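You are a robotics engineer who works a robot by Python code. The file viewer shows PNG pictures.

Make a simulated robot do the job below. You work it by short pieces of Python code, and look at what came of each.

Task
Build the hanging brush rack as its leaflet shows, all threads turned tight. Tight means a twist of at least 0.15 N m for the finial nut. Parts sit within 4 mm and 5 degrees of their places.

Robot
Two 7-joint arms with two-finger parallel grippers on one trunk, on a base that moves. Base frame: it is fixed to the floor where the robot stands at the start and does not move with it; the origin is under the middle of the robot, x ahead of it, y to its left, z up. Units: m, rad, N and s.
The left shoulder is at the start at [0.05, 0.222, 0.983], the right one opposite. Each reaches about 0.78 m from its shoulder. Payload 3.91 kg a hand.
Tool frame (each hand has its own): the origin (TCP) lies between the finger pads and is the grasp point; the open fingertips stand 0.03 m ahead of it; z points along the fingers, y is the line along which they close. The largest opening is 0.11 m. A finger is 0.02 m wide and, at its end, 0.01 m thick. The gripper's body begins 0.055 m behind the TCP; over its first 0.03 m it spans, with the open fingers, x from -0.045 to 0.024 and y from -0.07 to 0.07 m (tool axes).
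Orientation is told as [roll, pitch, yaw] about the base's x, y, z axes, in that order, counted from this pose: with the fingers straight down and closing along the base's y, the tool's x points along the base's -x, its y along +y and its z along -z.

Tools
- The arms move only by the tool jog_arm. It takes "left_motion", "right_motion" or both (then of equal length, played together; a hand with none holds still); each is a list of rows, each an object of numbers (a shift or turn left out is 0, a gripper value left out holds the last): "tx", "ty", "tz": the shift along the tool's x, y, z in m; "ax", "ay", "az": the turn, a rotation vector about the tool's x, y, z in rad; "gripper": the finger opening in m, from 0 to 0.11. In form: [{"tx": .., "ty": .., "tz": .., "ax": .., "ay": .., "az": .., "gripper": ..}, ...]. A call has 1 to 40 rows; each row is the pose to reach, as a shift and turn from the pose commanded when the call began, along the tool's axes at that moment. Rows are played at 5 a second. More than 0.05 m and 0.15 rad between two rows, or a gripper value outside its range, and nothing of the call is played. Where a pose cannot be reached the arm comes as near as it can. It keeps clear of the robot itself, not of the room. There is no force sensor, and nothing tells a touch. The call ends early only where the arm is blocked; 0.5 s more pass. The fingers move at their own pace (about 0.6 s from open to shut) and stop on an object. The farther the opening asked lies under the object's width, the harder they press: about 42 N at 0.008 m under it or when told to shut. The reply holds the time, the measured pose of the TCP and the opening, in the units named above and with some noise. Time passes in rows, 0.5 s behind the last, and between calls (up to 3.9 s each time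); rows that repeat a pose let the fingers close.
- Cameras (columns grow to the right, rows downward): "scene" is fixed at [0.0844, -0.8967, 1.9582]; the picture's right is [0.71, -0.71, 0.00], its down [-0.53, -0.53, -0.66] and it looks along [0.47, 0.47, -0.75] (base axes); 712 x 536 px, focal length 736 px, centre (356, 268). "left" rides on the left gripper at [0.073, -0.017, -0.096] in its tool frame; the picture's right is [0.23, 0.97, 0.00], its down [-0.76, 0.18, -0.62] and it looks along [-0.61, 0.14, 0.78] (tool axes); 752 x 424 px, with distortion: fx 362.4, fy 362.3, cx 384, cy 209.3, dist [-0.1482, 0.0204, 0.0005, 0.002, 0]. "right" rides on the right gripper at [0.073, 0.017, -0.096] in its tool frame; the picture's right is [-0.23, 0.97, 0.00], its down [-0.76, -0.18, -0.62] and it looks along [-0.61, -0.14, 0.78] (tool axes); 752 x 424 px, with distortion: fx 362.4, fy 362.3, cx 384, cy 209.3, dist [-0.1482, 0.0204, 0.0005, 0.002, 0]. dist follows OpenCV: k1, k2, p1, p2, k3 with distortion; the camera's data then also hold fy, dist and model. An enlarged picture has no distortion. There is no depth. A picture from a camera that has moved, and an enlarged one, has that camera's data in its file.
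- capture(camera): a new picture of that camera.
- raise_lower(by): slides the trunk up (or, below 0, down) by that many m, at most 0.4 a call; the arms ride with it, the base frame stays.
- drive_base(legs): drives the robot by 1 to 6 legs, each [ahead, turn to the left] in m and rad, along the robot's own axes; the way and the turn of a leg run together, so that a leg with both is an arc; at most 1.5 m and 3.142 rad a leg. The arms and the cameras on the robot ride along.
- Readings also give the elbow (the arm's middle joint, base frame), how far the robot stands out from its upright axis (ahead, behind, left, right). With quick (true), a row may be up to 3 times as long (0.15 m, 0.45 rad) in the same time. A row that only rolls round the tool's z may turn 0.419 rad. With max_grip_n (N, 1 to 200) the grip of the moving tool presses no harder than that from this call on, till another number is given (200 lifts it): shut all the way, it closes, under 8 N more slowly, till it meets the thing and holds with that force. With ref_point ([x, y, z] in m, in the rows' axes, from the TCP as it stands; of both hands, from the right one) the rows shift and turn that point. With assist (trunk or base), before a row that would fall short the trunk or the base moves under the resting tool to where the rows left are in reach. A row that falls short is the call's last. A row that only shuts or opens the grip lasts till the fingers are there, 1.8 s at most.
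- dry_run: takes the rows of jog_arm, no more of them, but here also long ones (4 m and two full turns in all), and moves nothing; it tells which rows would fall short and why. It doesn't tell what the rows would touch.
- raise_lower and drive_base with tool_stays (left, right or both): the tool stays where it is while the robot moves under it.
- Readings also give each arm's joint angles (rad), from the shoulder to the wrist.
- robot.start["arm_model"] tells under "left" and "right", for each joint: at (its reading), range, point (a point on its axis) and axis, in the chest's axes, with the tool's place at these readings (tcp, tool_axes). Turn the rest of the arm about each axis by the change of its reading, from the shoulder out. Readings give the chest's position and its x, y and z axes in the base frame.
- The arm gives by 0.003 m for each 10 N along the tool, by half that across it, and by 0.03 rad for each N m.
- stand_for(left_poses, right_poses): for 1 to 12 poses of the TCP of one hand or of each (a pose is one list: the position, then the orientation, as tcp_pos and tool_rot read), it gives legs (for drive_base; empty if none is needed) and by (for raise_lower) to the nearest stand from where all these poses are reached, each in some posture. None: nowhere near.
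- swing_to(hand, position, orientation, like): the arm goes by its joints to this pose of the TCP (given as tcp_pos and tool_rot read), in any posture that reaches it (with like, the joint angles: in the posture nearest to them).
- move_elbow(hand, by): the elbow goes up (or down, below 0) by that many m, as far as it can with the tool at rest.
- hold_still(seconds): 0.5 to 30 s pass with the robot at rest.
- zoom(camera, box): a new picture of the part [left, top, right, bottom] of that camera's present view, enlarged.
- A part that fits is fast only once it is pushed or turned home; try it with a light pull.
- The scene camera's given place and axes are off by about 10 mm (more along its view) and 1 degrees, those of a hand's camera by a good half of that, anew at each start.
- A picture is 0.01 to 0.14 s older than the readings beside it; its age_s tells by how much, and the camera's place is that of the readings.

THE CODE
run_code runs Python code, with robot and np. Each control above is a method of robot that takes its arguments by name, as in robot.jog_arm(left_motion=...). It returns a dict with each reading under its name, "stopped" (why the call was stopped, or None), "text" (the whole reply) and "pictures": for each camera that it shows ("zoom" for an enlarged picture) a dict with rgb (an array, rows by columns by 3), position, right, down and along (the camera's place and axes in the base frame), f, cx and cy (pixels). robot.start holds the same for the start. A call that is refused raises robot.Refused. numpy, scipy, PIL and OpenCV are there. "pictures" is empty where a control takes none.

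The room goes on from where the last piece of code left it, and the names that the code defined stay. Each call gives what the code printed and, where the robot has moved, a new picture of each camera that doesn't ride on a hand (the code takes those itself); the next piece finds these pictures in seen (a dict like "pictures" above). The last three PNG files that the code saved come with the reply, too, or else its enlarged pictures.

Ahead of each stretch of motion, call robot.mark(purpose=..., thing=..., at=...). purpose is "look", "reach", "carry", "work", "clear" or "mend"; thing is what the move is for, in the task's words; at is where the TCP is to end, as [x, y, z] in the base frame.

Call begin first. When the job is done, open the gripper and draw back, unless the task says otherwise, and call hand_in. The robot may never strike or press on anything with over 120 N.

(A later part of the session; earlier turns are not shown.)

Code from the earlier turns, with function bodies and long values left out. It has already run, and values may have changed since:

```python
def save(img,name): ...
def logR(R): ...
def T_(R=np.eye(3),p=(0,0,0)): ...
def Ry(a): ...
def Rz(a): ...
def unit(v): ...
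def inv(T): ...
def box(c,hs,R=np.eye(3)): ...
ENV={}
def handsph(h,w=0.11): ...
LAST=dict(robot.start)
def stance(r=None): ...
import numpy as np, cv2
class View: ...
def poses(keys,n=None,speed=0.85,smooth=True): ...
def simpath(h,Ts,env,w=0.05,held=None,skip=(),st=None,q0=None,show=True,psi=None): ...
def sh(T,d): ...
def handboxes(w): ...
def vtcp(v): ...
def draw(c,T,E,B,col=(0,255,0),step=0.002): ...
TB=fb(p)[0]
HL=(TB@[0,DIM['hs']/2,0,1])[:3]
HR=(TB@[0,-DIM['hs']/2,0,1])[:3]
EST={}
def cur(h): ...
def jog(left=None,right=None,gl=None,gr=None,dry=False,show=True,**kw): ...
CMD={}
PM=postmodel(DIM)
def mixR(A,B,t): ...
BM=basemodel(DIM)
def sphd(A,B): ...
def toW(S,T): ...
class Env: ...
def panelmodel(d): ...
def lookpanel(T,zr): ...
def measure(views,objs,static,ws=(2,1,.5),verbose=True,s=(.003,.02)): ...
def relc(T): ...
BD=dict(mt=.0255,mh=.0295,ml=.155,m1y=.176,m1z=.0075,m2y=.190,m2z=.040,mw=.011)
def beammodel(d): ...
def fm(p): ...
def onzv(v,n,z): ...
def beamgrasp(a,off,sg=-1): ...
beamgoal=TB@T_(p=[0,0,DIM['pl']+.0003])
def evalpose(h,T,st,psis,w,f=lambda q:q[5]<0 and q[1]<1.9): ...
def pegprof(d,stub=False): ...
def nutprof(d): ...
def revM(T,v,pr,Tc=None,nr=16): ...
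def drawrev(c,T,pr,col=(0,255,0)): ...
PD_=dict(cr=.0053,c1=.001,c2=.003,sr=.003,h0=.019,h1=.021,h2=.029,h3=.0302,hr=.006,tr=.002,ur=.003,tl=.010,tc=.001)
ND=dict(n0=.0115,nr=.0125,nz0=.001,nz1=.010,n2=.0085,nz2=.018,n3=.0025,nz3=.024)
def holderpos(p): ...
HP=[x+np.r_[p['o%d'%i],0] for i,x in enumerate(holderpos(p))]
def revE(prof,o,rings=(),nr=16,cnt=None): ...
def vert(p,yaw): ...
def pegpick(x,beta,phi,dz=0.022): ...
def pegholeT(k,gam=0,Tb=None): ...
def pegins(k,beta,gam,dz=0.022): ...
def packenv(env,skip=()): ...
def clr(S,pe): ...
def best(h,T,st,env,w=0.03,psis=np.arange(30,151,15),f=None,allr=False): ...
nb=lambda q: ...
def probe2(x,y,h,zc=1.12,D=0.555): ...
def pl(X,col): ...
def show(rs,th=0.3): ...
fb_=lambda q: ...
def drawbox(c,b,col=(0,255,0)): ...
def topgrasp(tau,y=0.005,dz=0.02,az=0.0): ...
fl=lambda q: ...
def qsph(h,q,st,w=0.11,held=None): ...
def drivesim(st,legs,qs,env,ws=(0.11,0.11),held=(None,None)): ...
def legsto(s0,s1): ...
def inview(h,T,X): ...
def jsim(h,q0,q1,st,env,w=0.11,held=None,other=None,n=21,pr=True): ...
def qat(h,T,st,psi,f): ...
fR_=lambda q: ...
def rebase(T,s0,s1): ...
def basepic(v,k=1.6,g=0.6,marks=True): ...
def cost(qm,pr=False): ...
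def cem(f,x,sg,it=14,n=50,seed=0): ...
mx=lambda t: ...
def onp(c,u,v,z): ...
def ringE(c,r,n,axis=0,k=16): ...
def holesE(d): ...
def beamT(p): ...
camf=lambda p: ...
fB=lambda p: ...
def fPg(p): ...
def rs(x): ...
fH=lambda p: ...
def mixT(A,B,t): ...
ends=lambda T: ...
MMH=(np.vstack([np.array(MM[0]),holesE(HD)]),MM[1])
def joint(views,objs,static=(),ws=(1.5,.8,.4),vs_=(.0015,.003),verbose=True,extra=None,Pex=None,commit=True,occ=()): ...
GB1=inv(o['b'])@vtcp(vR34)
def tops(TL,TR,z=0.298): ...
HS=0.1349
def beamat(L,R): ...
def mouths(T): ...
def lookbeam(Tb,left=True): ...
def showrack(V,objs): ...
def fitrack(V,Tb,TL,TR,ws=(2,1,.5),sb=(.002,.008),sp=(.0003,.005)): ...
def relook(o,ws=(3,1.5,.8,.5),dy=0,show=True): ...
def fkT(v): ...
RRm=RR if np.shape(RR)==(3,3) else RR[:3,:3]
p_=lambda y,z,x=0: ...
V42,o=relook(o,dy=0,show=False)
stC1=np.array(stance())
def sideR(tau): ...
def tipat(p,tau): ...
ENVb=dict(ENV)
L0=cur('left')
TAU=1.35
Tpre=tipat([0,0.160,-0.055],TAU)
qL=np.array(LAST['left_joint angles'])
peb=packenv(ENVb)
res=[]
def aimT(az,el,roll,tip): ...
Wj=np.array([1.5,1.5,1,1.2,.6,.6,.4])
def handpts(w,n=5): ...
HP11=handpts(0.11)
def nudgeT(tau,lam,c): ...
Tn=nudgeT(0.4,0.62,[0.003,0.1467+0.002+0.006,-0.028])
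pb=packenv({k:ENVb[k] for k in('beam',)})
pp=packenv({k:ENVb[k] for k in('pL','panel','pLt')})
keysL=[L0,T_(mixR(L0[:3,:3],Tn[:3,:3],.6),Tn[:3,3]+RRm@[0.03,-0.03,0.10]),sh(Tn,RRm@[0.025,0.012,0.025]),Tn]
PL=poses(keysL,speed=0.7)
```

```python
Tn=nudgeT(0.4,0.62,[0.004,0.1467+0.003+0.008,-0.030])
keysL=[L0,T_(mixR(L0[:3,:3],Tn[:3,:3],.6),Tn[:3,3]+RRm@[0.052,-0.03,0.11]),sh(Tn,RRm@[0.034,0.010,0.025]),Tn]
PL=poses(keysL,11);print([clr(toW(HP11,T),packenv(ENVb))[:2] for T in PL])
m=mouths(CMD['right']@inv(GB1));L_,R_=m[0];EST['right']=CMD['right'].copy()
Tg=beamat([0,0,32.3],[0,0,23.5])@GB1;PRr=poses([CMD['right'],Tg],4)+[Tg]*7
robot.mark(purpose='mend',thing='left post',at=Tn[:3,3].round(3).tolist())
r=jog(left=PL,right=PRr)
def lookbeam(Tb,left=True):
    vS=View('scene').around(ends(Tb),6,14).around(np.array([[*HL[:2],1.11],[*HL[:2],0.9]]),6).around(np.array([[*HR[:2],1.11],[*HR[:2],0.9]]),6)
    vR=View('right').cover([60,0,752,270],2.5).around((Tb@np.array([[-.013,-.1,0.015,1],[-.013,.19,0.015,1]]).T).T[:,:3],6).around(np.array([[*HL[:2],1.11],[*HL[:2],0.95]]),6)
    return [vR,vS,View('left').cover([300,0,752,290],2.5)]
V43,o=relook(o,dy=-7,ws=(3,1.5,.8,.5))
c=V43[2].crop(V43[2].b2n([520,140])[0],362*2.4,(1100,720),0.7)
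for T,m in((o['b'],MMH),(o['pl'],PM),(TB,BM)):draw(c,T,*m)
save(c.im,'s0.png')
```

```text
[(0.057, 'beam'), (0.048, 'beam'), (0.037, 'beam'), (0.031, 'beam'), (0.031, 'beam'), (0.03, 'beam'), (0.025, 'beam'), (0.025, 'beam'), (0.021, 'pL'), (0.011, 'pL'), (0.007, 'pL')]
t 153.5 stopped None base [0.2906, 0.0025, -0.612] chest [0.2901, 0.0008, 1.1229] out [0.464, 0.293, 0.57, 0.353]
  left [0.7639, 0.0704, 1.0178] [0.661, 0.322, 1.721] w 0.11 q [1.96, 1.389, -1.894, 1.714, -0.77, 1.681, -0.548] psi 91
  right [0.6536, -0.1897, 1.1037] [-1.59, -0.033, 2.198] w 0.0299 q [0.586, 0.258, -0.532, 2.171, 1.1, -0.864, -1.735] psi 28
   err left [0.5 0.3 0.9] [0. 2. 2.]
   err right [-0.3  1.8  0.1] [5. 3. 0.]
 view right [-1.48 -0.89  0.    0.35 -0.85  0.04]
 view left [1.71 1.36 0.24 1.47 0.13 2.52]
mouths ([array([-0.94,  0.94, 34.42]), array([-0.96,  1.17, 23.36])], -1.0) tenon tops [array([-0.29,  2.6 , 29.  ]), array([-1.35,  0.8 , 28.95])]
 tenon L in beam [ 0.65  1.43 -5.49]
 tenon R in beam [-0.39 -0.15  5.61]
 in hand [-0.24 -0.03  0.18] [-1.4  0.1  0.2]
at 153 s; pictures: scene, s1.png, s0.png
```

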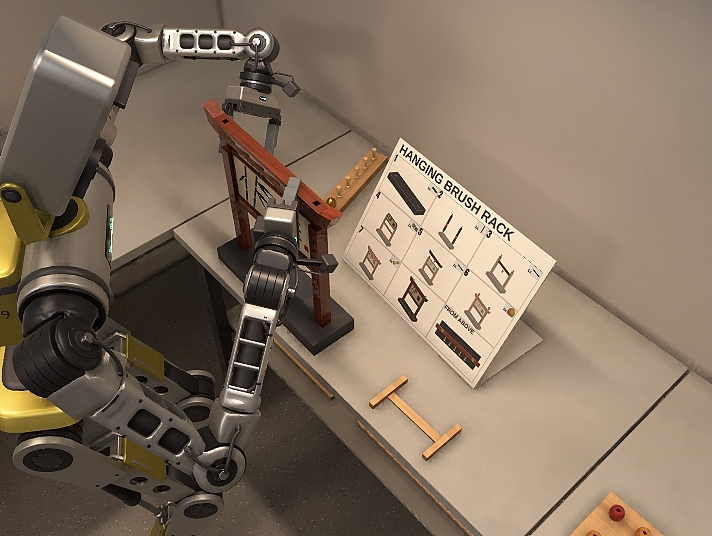

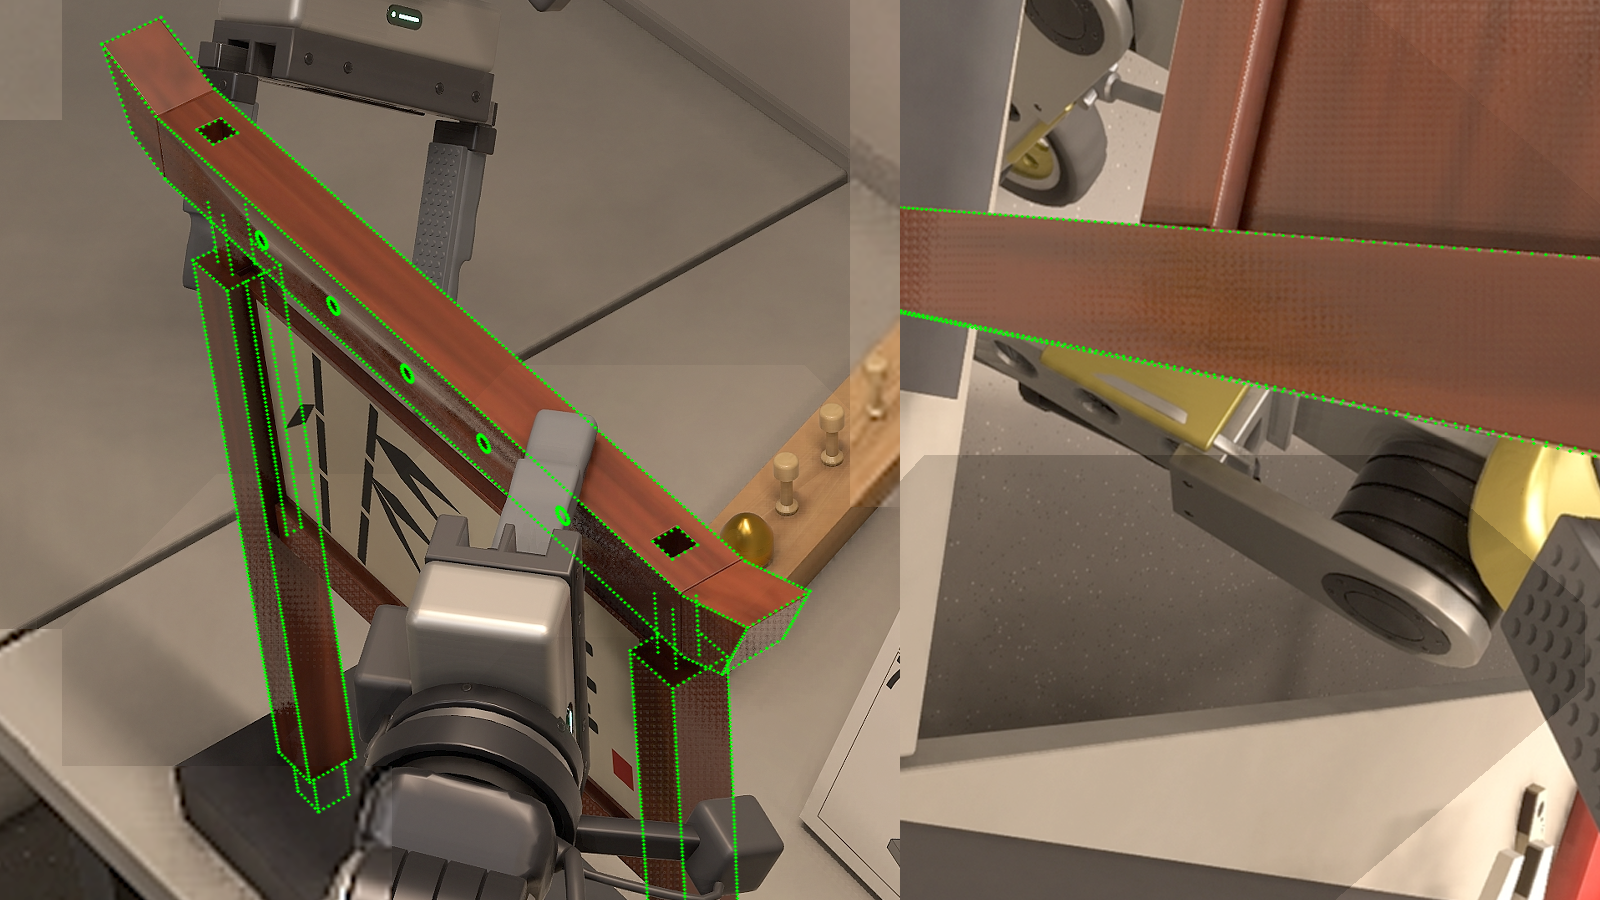

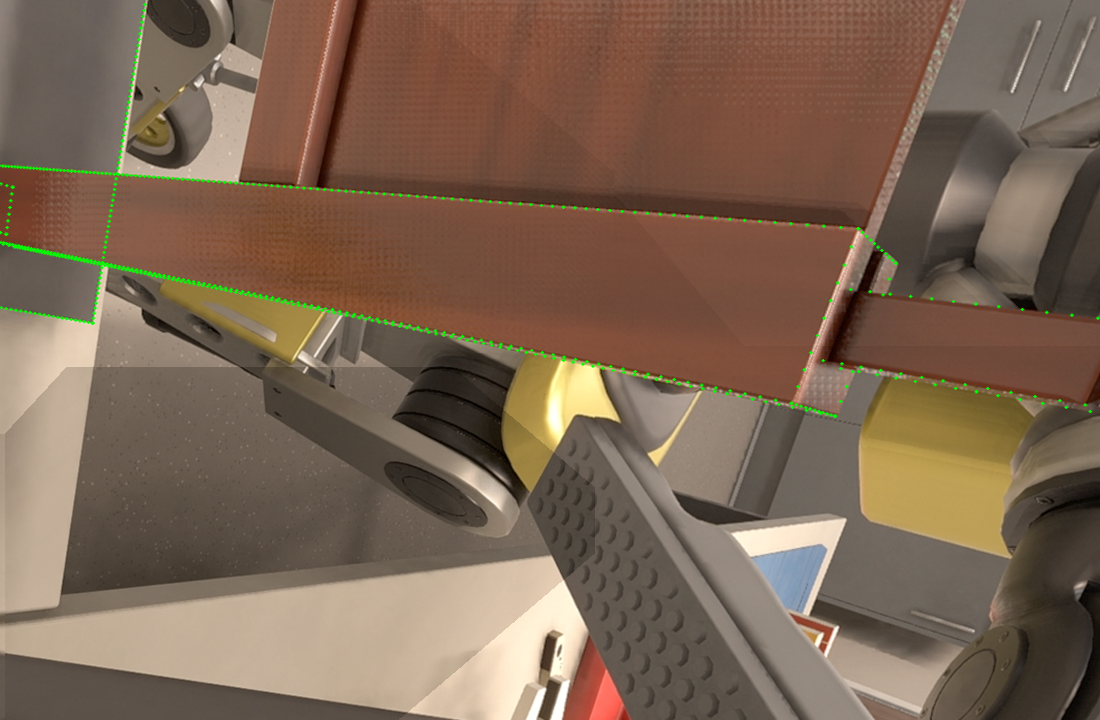

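```python
TLh=vtcp(V43[2]);s=-np.sign((inv(beamgoal)@TLh)[0,1])
for cn in([0.01,s*0.055,0.03],[0.01,s*0.065,0.03],[0.01,s*0.06,0.028]):
    X=(TLh@np.r_[cn,1])[:3];print(cn,c.px(X).round(0),(inv(o['pl'])@np.r_[X,1])[:3]*1e3)
print(o['pl'][:3,:3].round(2))
cz=V43[2].around(np.array([X]),6,20).at(X,0.04,(800,600),0.7)
for cn in([0.01,s*0.055,0.03],[0.01,s*0.065,0.03],[-0.01,s*0.055,0.03]):cz.dots((TLh@np.r_[cn,1])[None,:3],(255,0,0),3)
draw(cz,o['pl'],*PM);save(cz.im,'s0.png')
```

```text
[0.01, np.float64(0.055), 0.03] [[571. 408.]] [-19.778   7.217 236.773]
[0.01, np.float64(0.065), 0.03] [[624. 419.]] [-19.674  -0.915 242.593]
[0.01, np.float64(0.06), 0.028] [[601. 419.]] [-20.502   4.217 241.187]
[[-0.1   0.99  0.  ]
 [-0.99 -0.1   0.01]
 [ 0.01  0.    1.  ]]
at 153 s; pictures: s0.png
```

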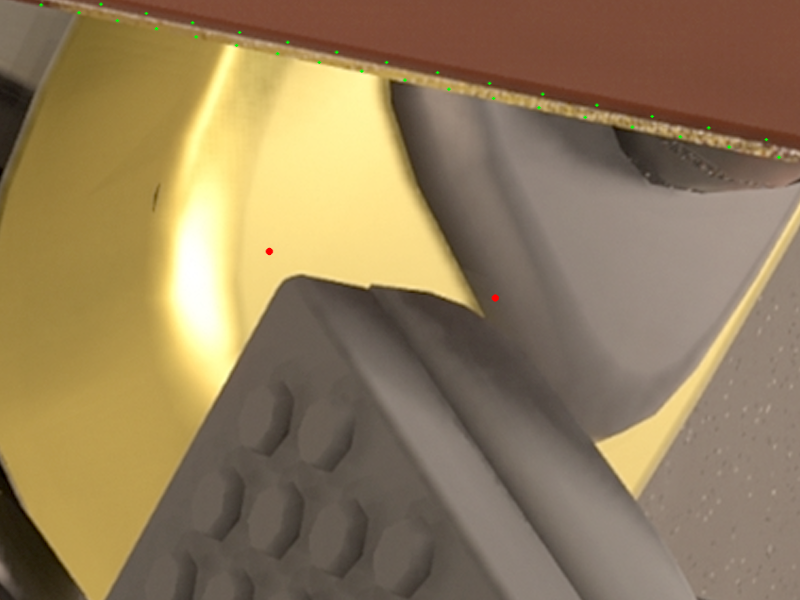

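```python
EST['left']=TLh.copy();EST['right']=o['b']@GB1
PL=[sh(TLh,RRm@np.array([0,-d,0])*1e-3) for d in(4,8,9.6,9.6,9.6,9.6,9.6,9.6,9.6,9.6)]
gs=[beamat([-0.7,1,34],[-0.8,1,23.4])]*2+[beamat([-0.3,1,32.5],[-0.5,1,23.2]),beamat([-0.2,1,31],[-0.3,1,23]),beamat([-0.2,1,29],[-0.3,1,22.8]),beamat([-0.2,1,26.5],[-0.3,1,22.3]),beamat([-0.2,1,24],[-0.3,1,21.5]),beamat([0,0.9,21.5],[0,0.9,20]),beamat([0,0.8,18.5],[0,0.8,18]),beamat([0,0.8,16.5],[0,0.8,16.5])]
r=jog(left=PL,right=[g@GB1 for g in gs])
V44,o=relook(o,dy=0,ws=(3,1.5,.8,.5))
```

```text
t 156.0 stopped None base [0.2906, 0.0025, -0.612] chest [0.2914, 0.0017, 1.1239] out [0.469, 0.293, 0.569, 0.357]
  left [0.7623, 0.0617, 1.0177] [0.661, 0.322, 1.721] w 0.11 q [1.95, 1.367, -1.892, 1.716, -0.764, 1.656, -0.538] psi 91
  right [0.6548, -0.1906, 1.0943] [-1.564, 0.0, 2.198] w 0.0299 q [0.579, 0.271, -0.543, 2.166, 1.098, -0.871, -1.775] psi 28
   err left [-0.3  1.3 -1.2] [1. 0. 1.]
   err right [ 0.8 -0.3 -0.9] [-4.  1.  1.]
 view right [ 0.11  0.05 -0.18 -0.14  0.14 -0.55]
 view left [ 0.91  3.57  0.42  6.32 -1.16  7.62]
mouths ([array([ 0.43,  0.15, 15.46]), array([ 0.26,  0.15, 16.29])], -1.1) tenon tops [array([ 0.42,  1.9 , 28.88]), array([-0.09, -0.05, 28.75])]
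 tenon L in beam [-0.    1.72 13.42]
 tenon R in beam [-0.34 -0.23 12.46]
 in hand [-0.27  0.01  0.3 ] [ 0.3 -0.1 -0.5]
at 156 s; pictures: scene, s0.png, s1.png
```

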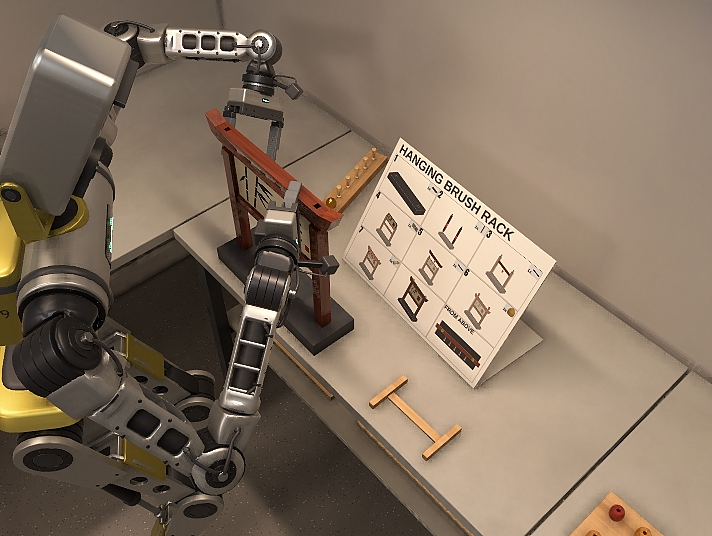

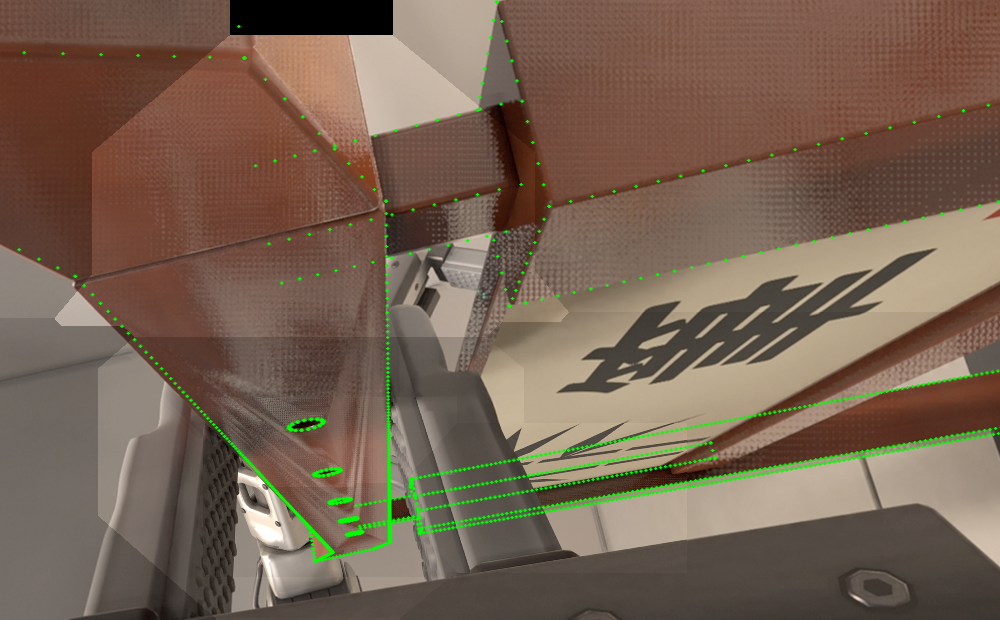

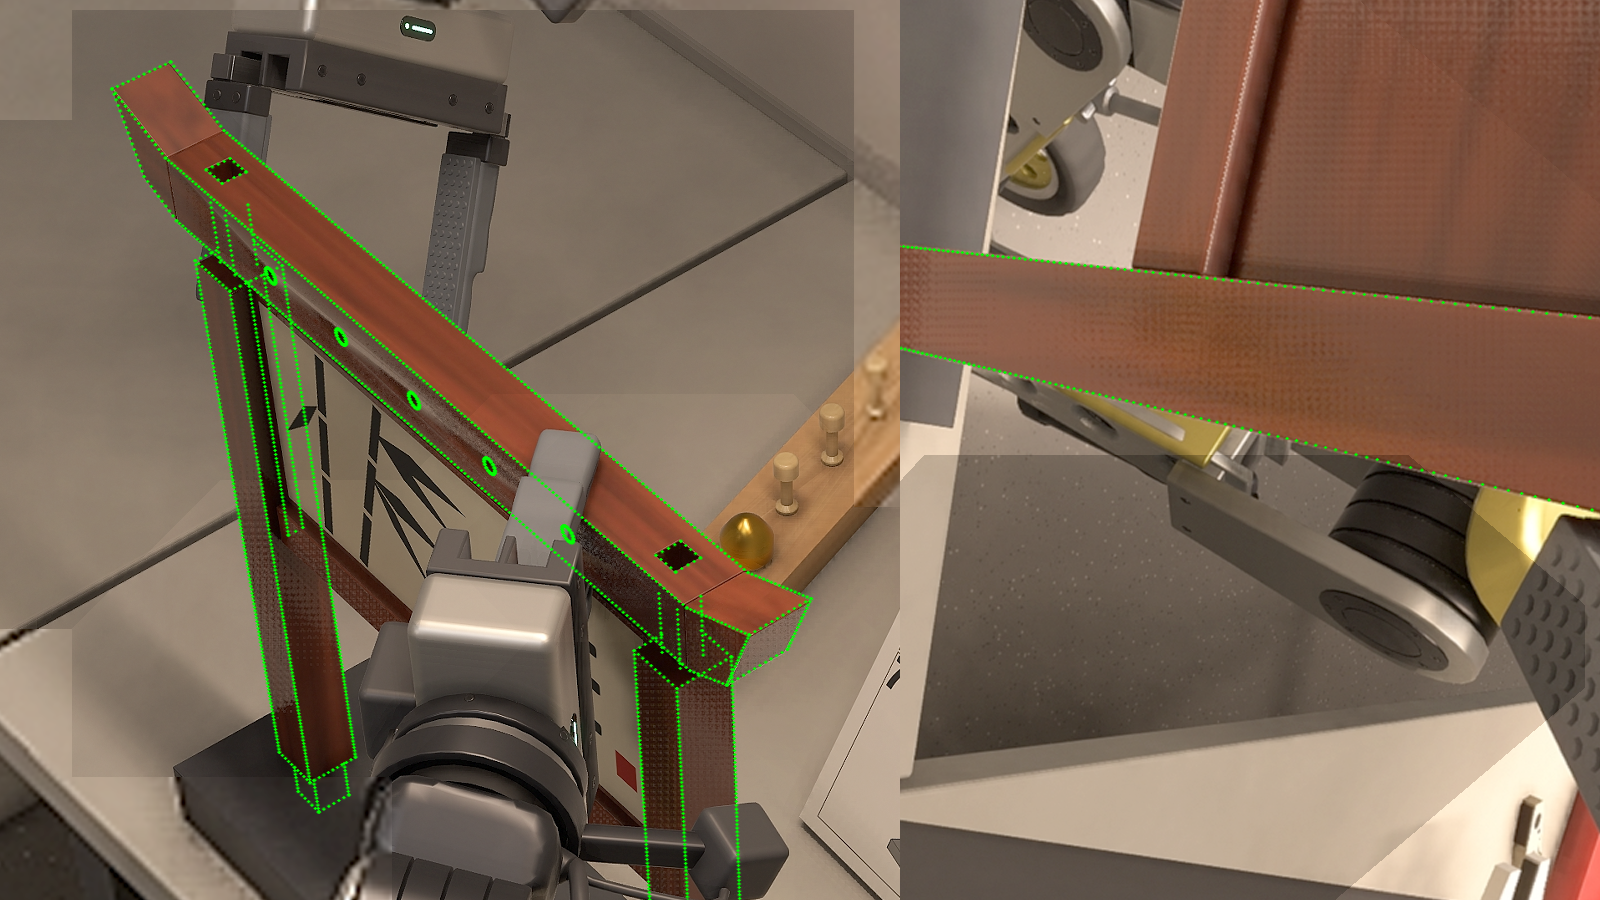

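```python
Tb=o['b'];ENVb['beam']=(Tb@T_(p=[0,0,0.0146]),np.array([0.013,0.16,0.0147]));ENVb['beamL']=(Tb@T_(p=[0,0.172,0.022]),np.array([0.013,0.018,0.021]))
GL=topgrasp(0.3,y=0.008);Tg=Tb@GL;L0=cur('left')
keysL=[L0,sh(L0,RRm@[0.032,0.010,0.022]),T_(mixR(L0[:3,:3],Tg[:3,:3],.35),L0[:3,3]+RRm@[0.04,-0.03,0.10]),T_(mixR(L0[:3,:3],Tg[:3,:3],.9),Tg[:3,3]+RRm@[0.012,0.03,0.065]),Tg]
PL=poses(keysL,speed=0.7);n=len(PL);gl=np.interp(range(n),[0,2,n-4,n],[0.11,0.11,0.05,0.05]).round(3).tolist();print(n)
SR=qsph('right',np.array(LAST['right_joint angles']),stance(),0.03)
print([(clr(toW(handpts(w),T),packenv(ENVb))[:2],round(float(sphd(toW(handsph('left',w),T),SR)),3)) for T,w in zip(PL,gl)])
simpath('left',PL,ENV,0.08);print(jog(left=PL,gl=gl,dry=True))
```

```text
13
[((0.002, 'pL'), 0.228), ((0.013, 'pL'), 0.234), ((0.017, 'beam'), 0.231), ((0.019, 'beam'), 0.217), ((0.025, 'beam'), 0.2), ((0.025, 'beam'), 0.178), ((0.025, 'beam'), 0.157), ((0.03, 'beam'), 0.138), ((0.037, 'beam'), 0.121), ((0.031, 'beam'), 0.097), ((0.01, 'beam'), 0.08), ((0.011, 'beam'), 0.075), ((0.011, 'beam'), 0.074)]
  left 0 [0.771 0.064 1.022] [ 1.96  1.36 -1.9   1.67 -0.76  1.68 -0.56] psi91 m0.32 (0.0134, 'pL', 33) 
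  left 1 [0.789 0.068 1.031] [ 1.97  1.32 -1.89  1.58 -0.75  1.73 -0.59] psi91 m0.27 (0.0297, 'pL', 33) 
  left 2 [0.797 0.064 1.059] [ 2.04  1.28 -1.89  1.53 -0.74  1.78 -0.56] psi90 m0.23 (0.0352, 'pL', 33) 
  left 3 [0.799 0.048 1.089] [ 2.12  1.23 -1.89  1.54 -0.76  1.78 -0.51] psi88 m0.23 (0.0412, 'pLt', 33) 
  left 4 [0.799 0.029 1.116] [ 2.16  1.17 -1.84  1.54 -0.8   1.77 -0.46] psi87 m0.24 (0.0435, 'pLt', 33) 
  left 5 [0.787 0.009 1.138] [ 2.23  1.13 -1.83  1.59 -0.83  1.74 -0.39] psi87 m0.27 (0.0453, 'pLt', 33) 
  left 6 [ 0.764 -0.009  1.155] [ 2.27  1.1  -1.79  1.68 -0.85  1.7  -0.3 ] psi87 m0.31 (0.0519, 'pLt', 33) 
  left 7 [ 0.738 -0.026  1.168] [ 2.32  1.06 -1.78  1.77 -0.86  1.66 -0.2 ] psi88 m0.35 (0.0688, 'pLt', 33) 
  left 8 [ 0.712 -0.044  1.178] [ 2.37  1.   -1.76  1.84 -0.87  1.62 -0.11] psi91 m0.39 (0.0902, 'pLt', 33) 
  left 9 [ 0.692 -0.067  1.173] [ 2.38  0.93 -1.76  1.9  -0.91  1.55 -0.03] psi96 m0.46 (0.09, 'panel', 33) 
  left 10 [ 0.686 -0.079  1.145] [ 2.36  0.92 -1.79  1.98 -0.97  1.46  0.01] psi99 m0.54 (0.066, 'panel', 33) 
  left 11 [ 0.684 -0.084  1.125] [ 2.33  0.92 -1.82  2.02 -1.01  1.41  0.03] psi100 m0.49 (0.0509, 'panel', 33) 
  left 12 [ 0.683 -0.087  1.116] [ 2.3   0.92 -1.81  2.04 -1.04  1.39  0.05] psi100 m0.48 (0.0443, 'panel', 33) 
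every row is in reach
at 156 s; pictures: scene
```

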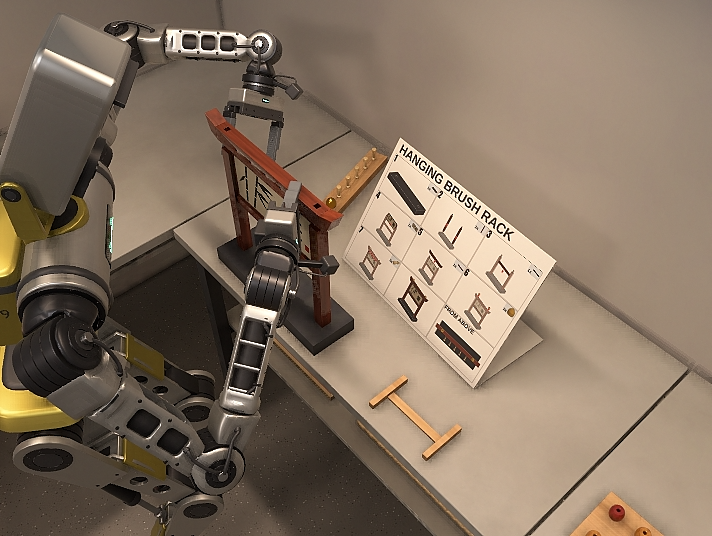

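```python
gl=np.interp(range(n),[0,2,n-4,n],[0.11,0.11,0.06,0.054]).round(3).tolist()
robot.mark(purpose='reach',thing='top beam',at=Tg[:3,3].round(3).tolist())
r=jog(left=PL,gl=gl)
vL45=View('left').cover([200,0,560,260],2.5);vS45=View('scene').around(ends(Tb),6,14);vR45=View('right').cover([60,0,752,270],2.5)
o2=joint([vL45,vS45,vR45],{'b':(Tb,MMH,(.001,.004))},[(TB,BM),(o['pr'],PM)],ws=(3,1.5,.8,.4),vs_=(.002,.004))
print(mouths(o2['b']));g=inv(o2['b'])@vtcp(vL45);print((g[:3,3]-GL[:3,3])*1e3,logR(g[:3,:3]@GL[:3,:3].T)*1e3)
c=vL45.crop(vL45.b2n([385,130])[0],362*2.6,(1100,700),0.7);draw(c,o2['b'],*MMH);draw(c,TB,*BM);save(c.im,'s0.png')
```

```text
t 159.4 stopped None base [0.2906, 0.0025, -0.612] chest [0.2915, 0.0017, 1.1235] out [0.464, 0.293, 0.511, 0.356]
  left [0.6809, -0.0863, 1.1166] [-0.001, 0.305, 1.477] w 0.0559 q [2.285, 0.918, -1.78, 2.04, -1.045, 1.4, 0.058] psi 100
  right [0.6548, -0.1906, 1.0943] [-1.564, 0.0, 2.198] w 0.0299 q [0.581, 0.271, -0.543, 2.166, 1.098, -0.873, -1.773] psi 28
   err left [-2.4  0.4  1. ] [-2.  0.  0.]
  left [28, 29, 0] [ 2.   0.3  0.3 -0.4  3.  -0.4]
  scene [246, 24, 33] 
  right [336, 33, 53] [-0.4  1.5  0.3 -0.4 -0.8  4.5]
  b [-0.09 -0.23  0.03  0.43  0.47  0.2 ] sd [0.15 0.24 0.24 0.73 2.75 0.5 ]
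([array([ 0.31, -0.09, 15.55]), array([ 0.2 , -0.09, 16.26])], -0.6)
[-1.434 -1.213  0.792] [-0.98   1.793  1.126]
at 159 s; pictures: scene, s0.png
```

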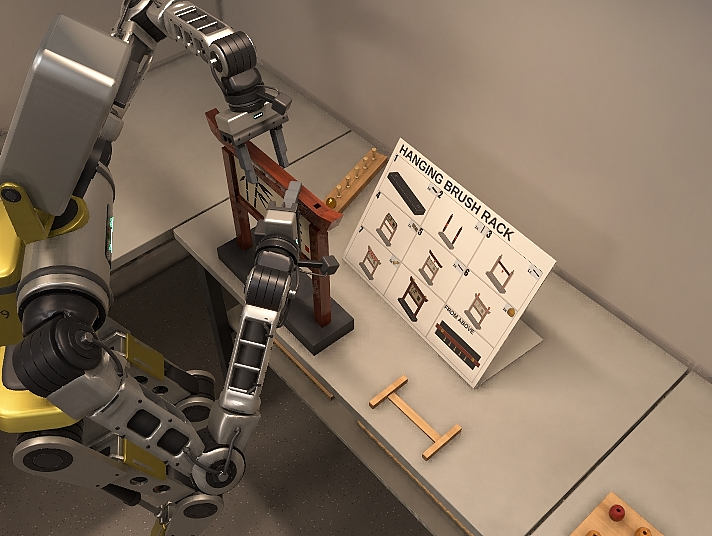

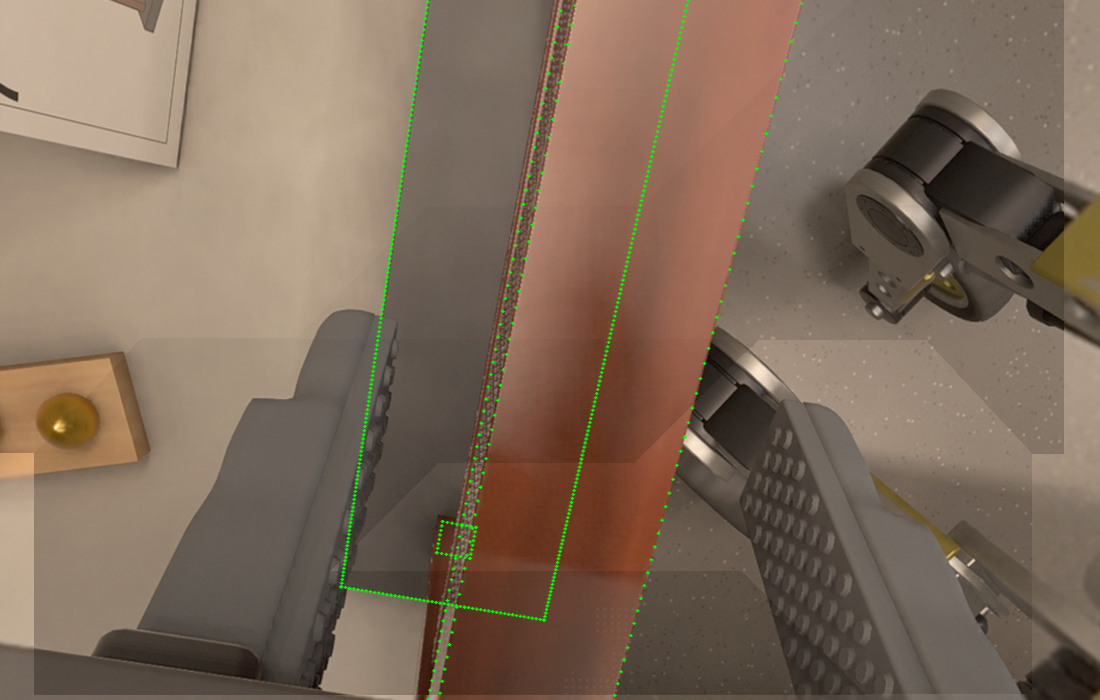

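```python
Tb=o2['b'];TLh=vtcp(vL45);EST['left']=TLh.copy();T1=sh(TLh,RRm@[0.0016,0,0])
TRh=Tb@GB1;EST['right']=TRh.copy()
w=BD['mt']
PL=[T1]*13;gl=[0.044,w+.010,w+.005,w+.001,w-.004,0]+[0]*7
back=lambda d:TRh@T_(p=[0,0,-d])
PRr=[TRh]*8+[back(0.004),back(0.015),back(0.035),back(0.055),back(0.065)];gr=[0]*6+[0.038]*7
print(jog(left=PL,right=PRr,gl=gl,gr=gr,dry=True))
robot.mark(purpose='carry',thing='top beam',at=(beamgoal@GL)[:3,3].round(3).tolist())
r=jog(left=PL,right=PRr,gl=gl,gr=gr)
vL46=View('left').cover([200,0,560,260],2.5);vS46=View('scene').around(ends(Tb),6,14).around(np.array([[*HL[:2],1.11],[*HL[:2],0.9]]),6).around(np.array([[*HR[:2],1.11],[*HR[:2],0.9]]),6);vR46=View('right').cover([200,0,752,270],2.5)
TPLn,TPRn=[T_(p=T[:3,3])@T_(Rz(np.arctan2(T[1,0],T[0,0]))) for T in(o['pl'],o['pr'])]
o=fitrack([vR46,vS46],Tb,TPLn,TPRn);showrack([vR46,vS46],[(o['b'],MMH),(o['pl'],PM),(o['pr'],PM)])
```

```text
every row is in reach
t 162.6 stopped None base [0.2906, 0.0025, -0.612] chest [0.2914, 0.0017, 1.1244] out [0.442, 0.293, 0.51, 0.412]
  left [0.6821, -0.0877, 1.1161] [0.0, 0.303, 1.477] w 0.0258 q [2.279, 0.916, -1.782, 2.035, -1.047, 1.4, 0.054] psi 100
  right [0.6014, -0.228, 1.0964] [-1.567, 0.0, 2.196] w 0.038 q [0.478, 0.45, -0.387, 2.304, 1.292, -0.878, -1.819] psi 32
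   err left [-1.1  0.5 -0.3] [ 0. -1. -1.]
   err right [-0.1  1.2  1.3] [ 0. -1. -1.]
mouths ([array([ 0.08,  0.33, 15.4 ]), array([ 0.67,  0.33, 15.19])], -2.8) tenon tops [array([ 0.16,  0.85, 28.66]), array([ 0.07,  0.1 , 28.93])]
 tenon L in beam [ 0.12  0.53 13.26]
 tenon R in beam [-0.56 -0.22 13.74]
 in hand [ -1.21  -1.65 -65.95] [-0.5  5.4 -0.2]
at 163 s; pictures: scene, s0.png, s1.png
```

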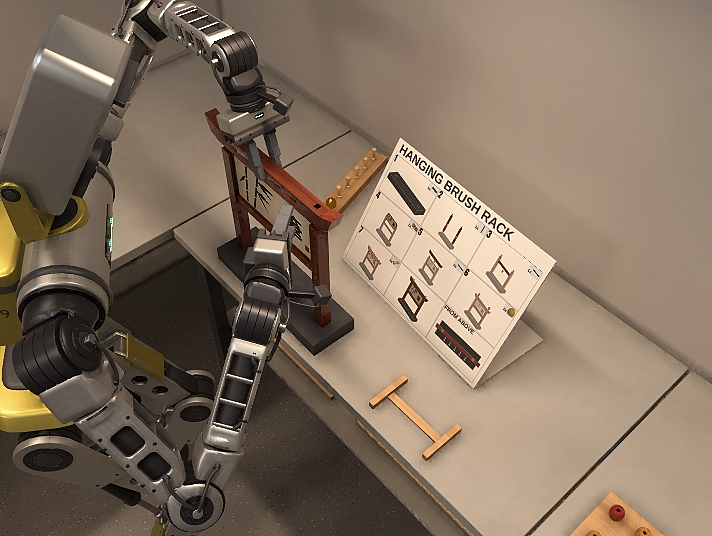

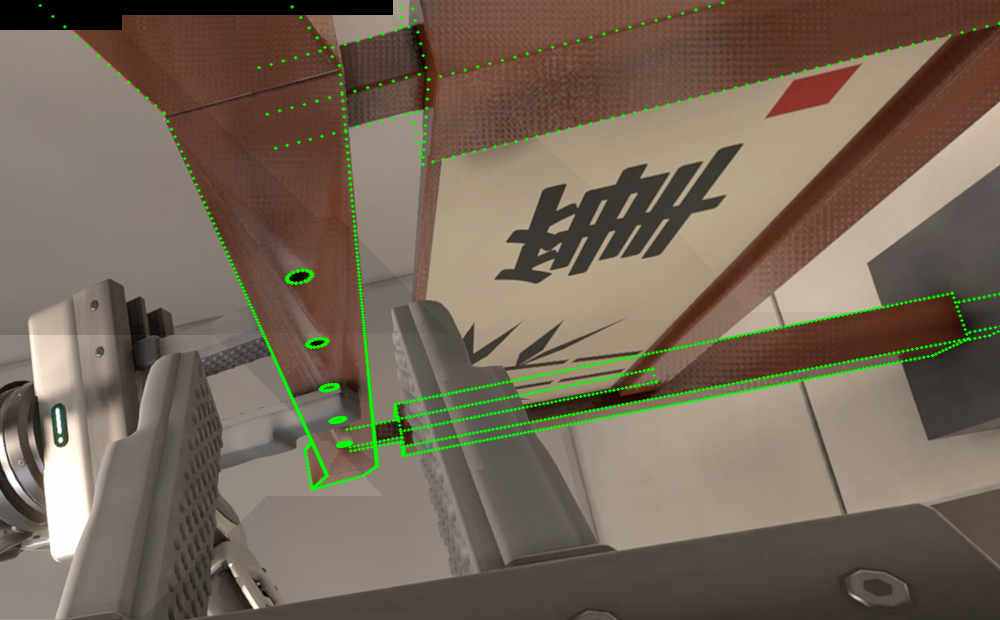

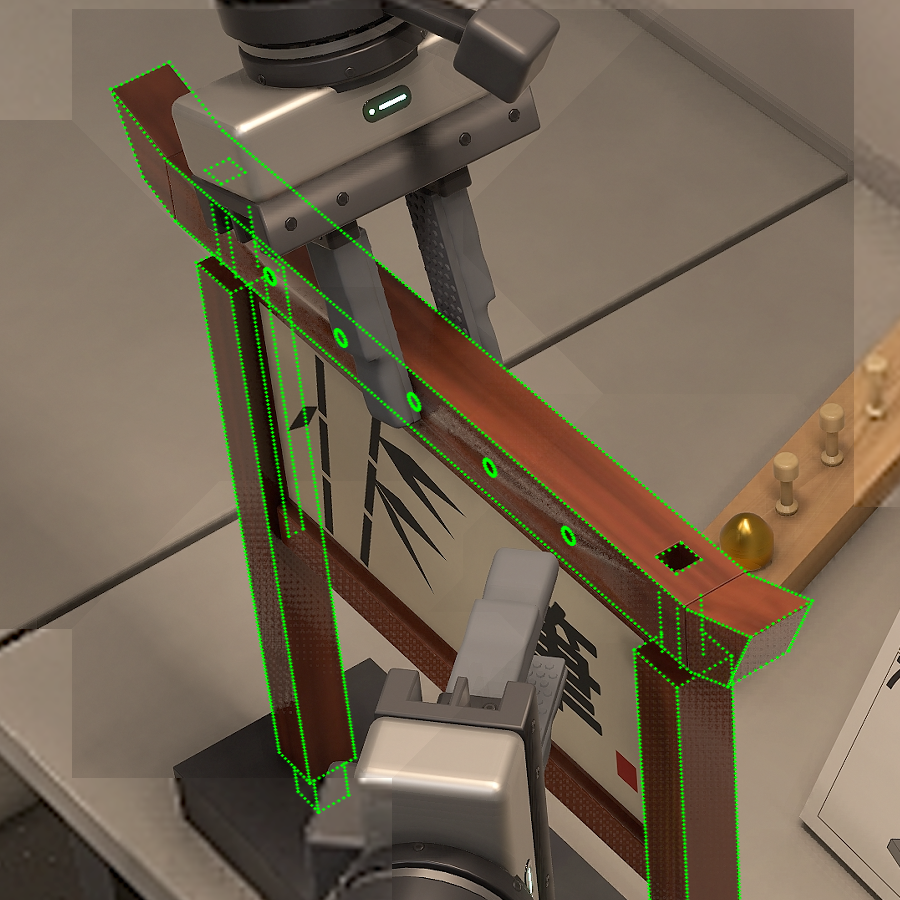

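```python
T0=CMD['left'].copy();EST['left']=T0.copy()
PL=[sh(T0,RRm@np.array(d)*1e-3) for d in[(0,0,-4),(-.2,-.2,-9),(-.3,-.3,-13),(-.3,-.3,-17),(-.3,-.3,-20),(-.3,-.3,-20),(-.3,-.3,-17),(-.3,-.3,-15)]]
r=jog(left=PL)
Tg=beamat([0,0,.8],[0,0,.8])
vS47=View('scene').around(ends(Tg),6,14).around(np.array([[*HL[:2],1.11],[*HL[:2],0.78]]),6).around(np.array([[*HR[:2],1.11],[*HR[:2],0.78]]),6);vR47=View('right').cover([200,0,752,270],3.5)
o=fitrack([vR47,vS47],Tg,o['pl'],o['pr'])
cs=[vS47.at([*HR[:2],1.08],0.1,(700,700),0.6),vS47.at([*HL[:2],1.07],0.1,(700,700),0.6),vR47.crop(vR47.b2n([440,110])[0],362*3.2,(1400,700),0.6)]
save(np.vstack([np.hstack([cs[0].im,cs[1].im]),cs[2].im]),'s0.png')
```

```text
t 164.4 stopped None base [0.2906, 0.0025, -0.612] chest [0.2913, 0.0018, 1.1242] out [0.442, 0.293, 0.512, 0.411]
  left [0.684, -0.0873, 1.0996] [-0.001, 0.3, 1.477] w 0.0258 q [2.251, 0.927, -1.794, 2.065, -1.082, 1.374, 0.061] psi 100
  right [0.6016, -0.2277, 1.0961] [-1.566, -0.001, 2.197] w 0.038 q [0.478, 0.449, -0.389, 2.302, 1.292, -0.878, -1.82] psi 32
   err left [ 1.1  1.2 -1.8] [ 3. -2. -1.]
mouths ([array([ 0.47, -0.23,  1.15]), array([ 0.89, -0.23,  0.83])], -6.4) tenon tops [array([ 0.53,  1.06, 28.72]), array([-0.02, -0.54, 28.73])]
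 tenon L in beam [ 0.24  1.33 27.57]
 tenon R in beam [-0.73 -0.27 27.9 ]
 in hand [ -2.41 -17.03 -64.99] [-4.2  3.  -0.4]
at 164 s; pictures: scene, s0.png
```

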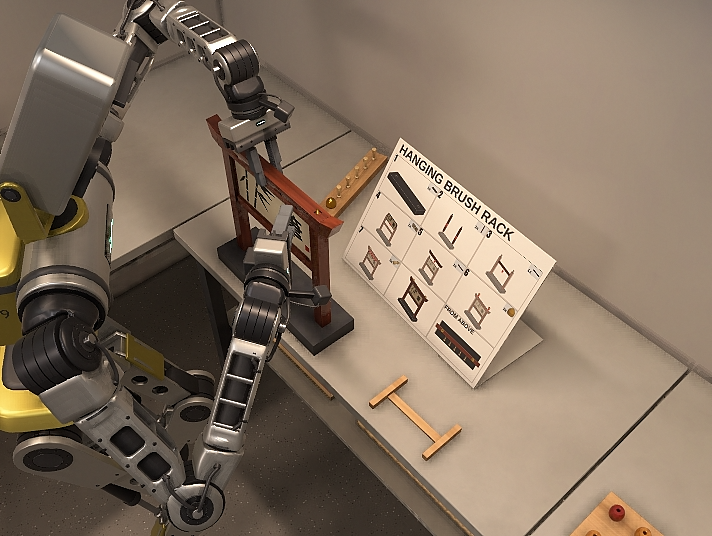

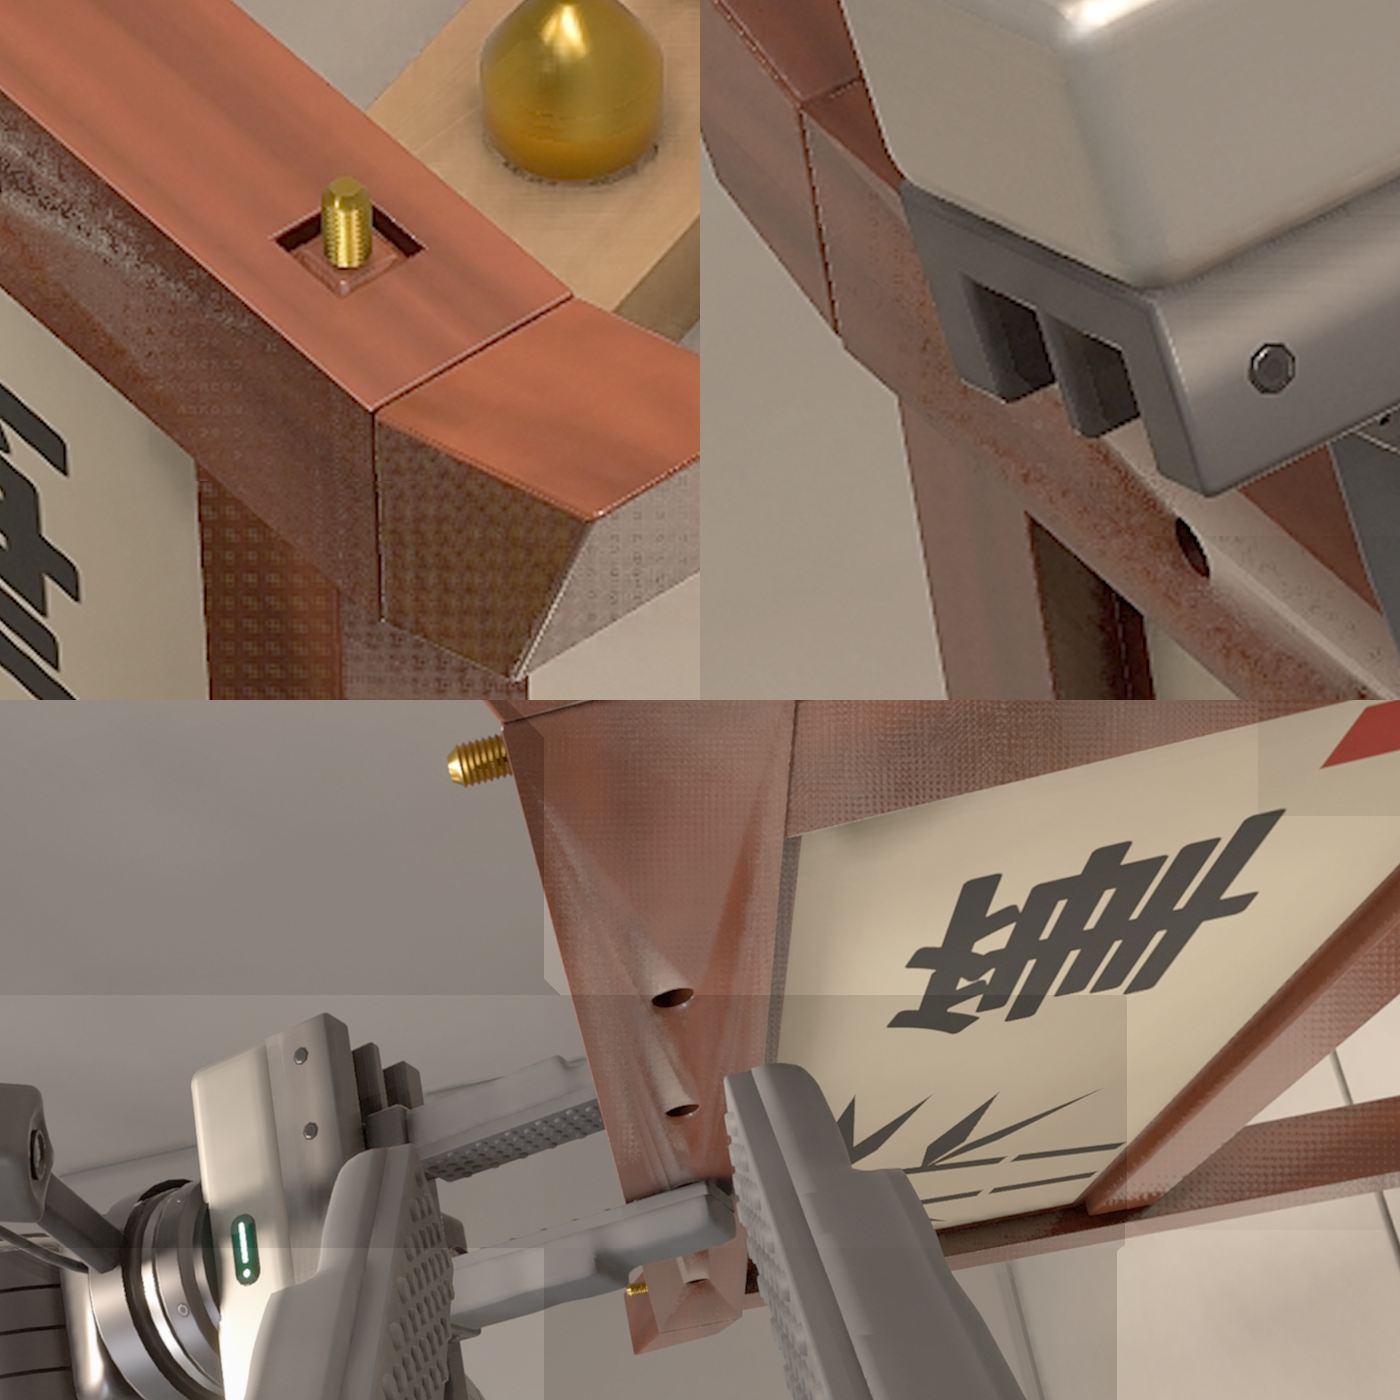

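```python
TBM=beamat([0,0,.8],[0,0,.8]);ZTOP=TBM[2,3]+BD['mh']
ENV2={k:v for k,v in ENV.items() if k not in('pLt','pRt','pegs')}
ENV2['beam']=(TBM@T_(p=[0,0,0.0146]),np.array([0.013,0.16,0.0147]))
for s,nm in((1,'L'),(-1,'R')):
    ENV2['be'+nm]=(TBM@T_(p=[0,s*0.172,0.022]),np.array([0.013,0.018,0.021]));ENV2['n'+nm]=(TBM@T_(p=[0,s*HS,0.0293+0.012]),np.array([.0125,.0125,.012]))
HA=0.2222;uH=np.array([np.cos(HA),np.sin(HA),0])
ENV2['pegs']=box((HP[4]+[0,0,.0155]).tolist(),[0.087,0.007,0.016],Rz(HA));ENV2['nut1']=box((HP[1]+[0,0,.012]).tolist(),[.0125,.0125,.012],Rz(HA))
stC1=np.array(stance());L0=CMD['left'].copy()
Tn0=vert(HP[0]+[0,0,0.033],np.pi+HA);Th=sh(Tn0,[0,0,0.035])
mxl=lambda t:mixR(L0[:3,:3],Th[:3,:3],t)
keysL=[L0,sh(L0,[0.0,0.008,0.045]),T_(mxl(.3),[0.77,-0.01,1.15]),T_(mxl(.7),[0.86,0.03,1.03]),T_(mxl(.97),[0.878,0.005,0.91]),Th]
PL=poses(keysL,speed=0.85);print(len(PL));simpath('left',PL,ENV2,0.05)
for psi in(60,75,90,105):
    print(psi,[clr(qsph('left',qat('left',T,stC1,psi,lambda q:q[5]>0 and q[1]<1.57),stC1,0.05)[:16],packenv(ENV2))[0] for T in PL[4::2]])
print(jog(left=PL+[Tn0],dry=True))
```

```text
21
  left 0 [ 0.683 -0.087  1.112] [ 2.28  0.92 -1.8   2.05 -1.05  1.39  0.05] psi100 m0.47 (0.008, 'beam', 39) 
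  left 3 [ 0.703 -0.057  1.149] [ 2.4   0.98 -1.83  1.97 -0.98  1.51  0.08] psi97 m0.50 (0.0261, 'beam', 33) 
  left 6 [ 0.761 -0.015  1.15 ] [ 2.41  1.06 -1.89  1.86 -1.06  1.63  0.27] psi92 m0.38 (0.041, 'beam', 33) 
  left 9 [0.815 0.013 1.119] [ 2.4   1.1  -2.02  1.76 -1.16  1.63  0.47] psi94 m0.38 (0.0725, 'nL', 26) 
  left 12 [0.856 0.03  1.042] [ 2.29  1.11 -2.16  1.71 -1.27  1.5   0.73] psi100 m0.41 (0.0874, 'nL', 26) 
  left 15 [0.873 0.019 0.969] [ 2.15  1.02 -2.25  1.64 -1.3   1.34  1.09] psi109 m0.31 (0.0781, 'beL', 10) 
  left 18 [ 0.878 -0.001  0.876] [ 1.91  0.9  -2.27  1.53 -1.33  1.16  1.32] psi116 m0.30 (0.052, 'nut1', 33) 
  left 19 [ 0.878 -0.005  0.858] [ 1.87  0.88 -2.28  1.51 -1.33  1.11  1.34] psi118 m0.29 (0.0387, 'nut1', 33) 
  left 20 [ 0.878 -0.006  0.848] [ 1.83  0.87 -2.26  1.5  -1.34  1.1   1.34] psi118 m0.30 (0.0327, 'nut1', 39) 
Traceback (most recent call last):
  File "code165", line 14, in <module>
    print(psi,[clr(qsph('left',qat('left',T,stC1,psi,lambda q:q[5]>0 and q[1]<1.57),stC1,0.05)[:16],packenv(ENV2))[0] for T in PL[4::2]])
                   ~~~~^^^^^^^^^^^^^^^^^^^^^^^^^^^^^^^^^^^^^^^^^^^^^^^^^^^^^^^^^^^^^^^^^^^^^^^
  File "code106", line 5, in qsph
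    T,S,E,W=fk(h,q);C=chestT(st);Tw=C@T;A=armsph(h,Tw,(C@np.r_[E,1])[:3],st,w)
            ~~^^^^^
TypeError: 'NoneType' object is not subscriptable
at 164 s; pictures: none, as the robot has not moved
```

```python
R0=cur('right');TRo=T_(Rz(-0.06)@R0[:3,:3],R0[:3,3]-R0[:3,2]*0.05+[0,-0.012,0.008])
print([inview('right',TRo,(TBM@[0,s*HS,0.04,1])[:3]) for s in(1,-1)])
PLx=[L0,L0]+PL;n=len(PLx);gl=[0.034,0.046]+[0.05]*(n-2)
PRr=poses([R0,TRo],6)+[TRo]*(n-6);gr=[0.038,0.038]+[0.11]*(n-2)
simpath('right',PRr[:6],ENV2,0.11);print(jog(left=PLx+[Tn0],dry=True),jog(left=PLx,right=PRr,gl=gl,gr=gr,dry=True))
robot.mark(purpose='reach',thing='finial nut',at=Tn0[:3,3].round(3).tolist())
r=jog(left=PLx,right=PRr,gl=gl,gr=gr)
vL48=View('left').cover([250,0,560,260],3);vS48=View('scene').around(np.array(HP[:3])+[0,0,.012],6,20)
c=vL48.crop(vL48.b2n([385,130])[0],362*2.6,(1100,700),0.7)
for i,x in enumerate(HP[:3]):drawrev(c,T_(p=x),nutprof(ND) if i<2 else pegprof(PD_))
save(c.im,'s0.png')
```

```text
[(array([ 0.107, -0.082]), np.float64(0.453313629878191)), (array([ 0.003, -0.498]), np.float64(0.19464450748975692))]
  right 0 [ 0.598 -0.232  1.097] [ 0.47  0.46 -0.37  2.31  1.31 -0.88 -1.83] psi32 m0.21 (0.0346, 'pR', 33) 
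  right 1 [ 0.59  -0.24   1.099] [ 0.45  0.48 -0.33  2.32  1.33 -0.89 -1.83] psi32 m0.19 (0.0419, 'pR', 33) 
  right 2 [ 0.581 -0.248  1.1  ] [ 0.43  0.5  -0.28  2.34  1.36 -0.9  -1.83] psi32 m0.17 (0.0492, 'pR', 33) 
  right 3 [ 0.573 -0.257  1.102] [ 0.4   0.51 -0.24  2.36  1.39 -0.92 -1.84] psi32 m0.15 (0.0567, 'pR', 33) 
  right 4 [ 0.565 -0.265  1.104] [ 0.38  0.53 -0.19  2.37  1.42 -0.93 -1.85] psi32 m0.14 (0.0652, 'pR', 33) 
  right 5 [ 0.561 -0.269  1.104] [ 0.37  0.54 -0.17  2.38  1.43 -0.93 -1.85] psi32 m0.13 (0.069, 'beam', 33) 
every row is in reach every row is in reach
t 169.5 stopped None base [0.2906, 0.0025, -0.612] chest [0.291, 0.001, 1.1217] out [0.544, 0.293, 0.514, 0.452]
  left [0.8772, -0.0083, 0.847] [0.0, 0.002, -2.924] w 0.0497 q [1.782, 0.887, -2.18, 1.497, -1.391, 1.14, 1.356] psi 114
  right [0.5606, -0.2693, 1.1046] [-1.565, 0.001, 2.144] w 0.11 q [0.377, 0.586, -0.183, 2.379, 1.456, -0.892, -1.848] psi 35
   err left [-1.1 -1.9 -0.9] [ 0. -2. -5.]
   err right [-0.5 -0.3  0.3] [-2. -0.  7.]
at 169 s; pictures: scene, s0.png
```

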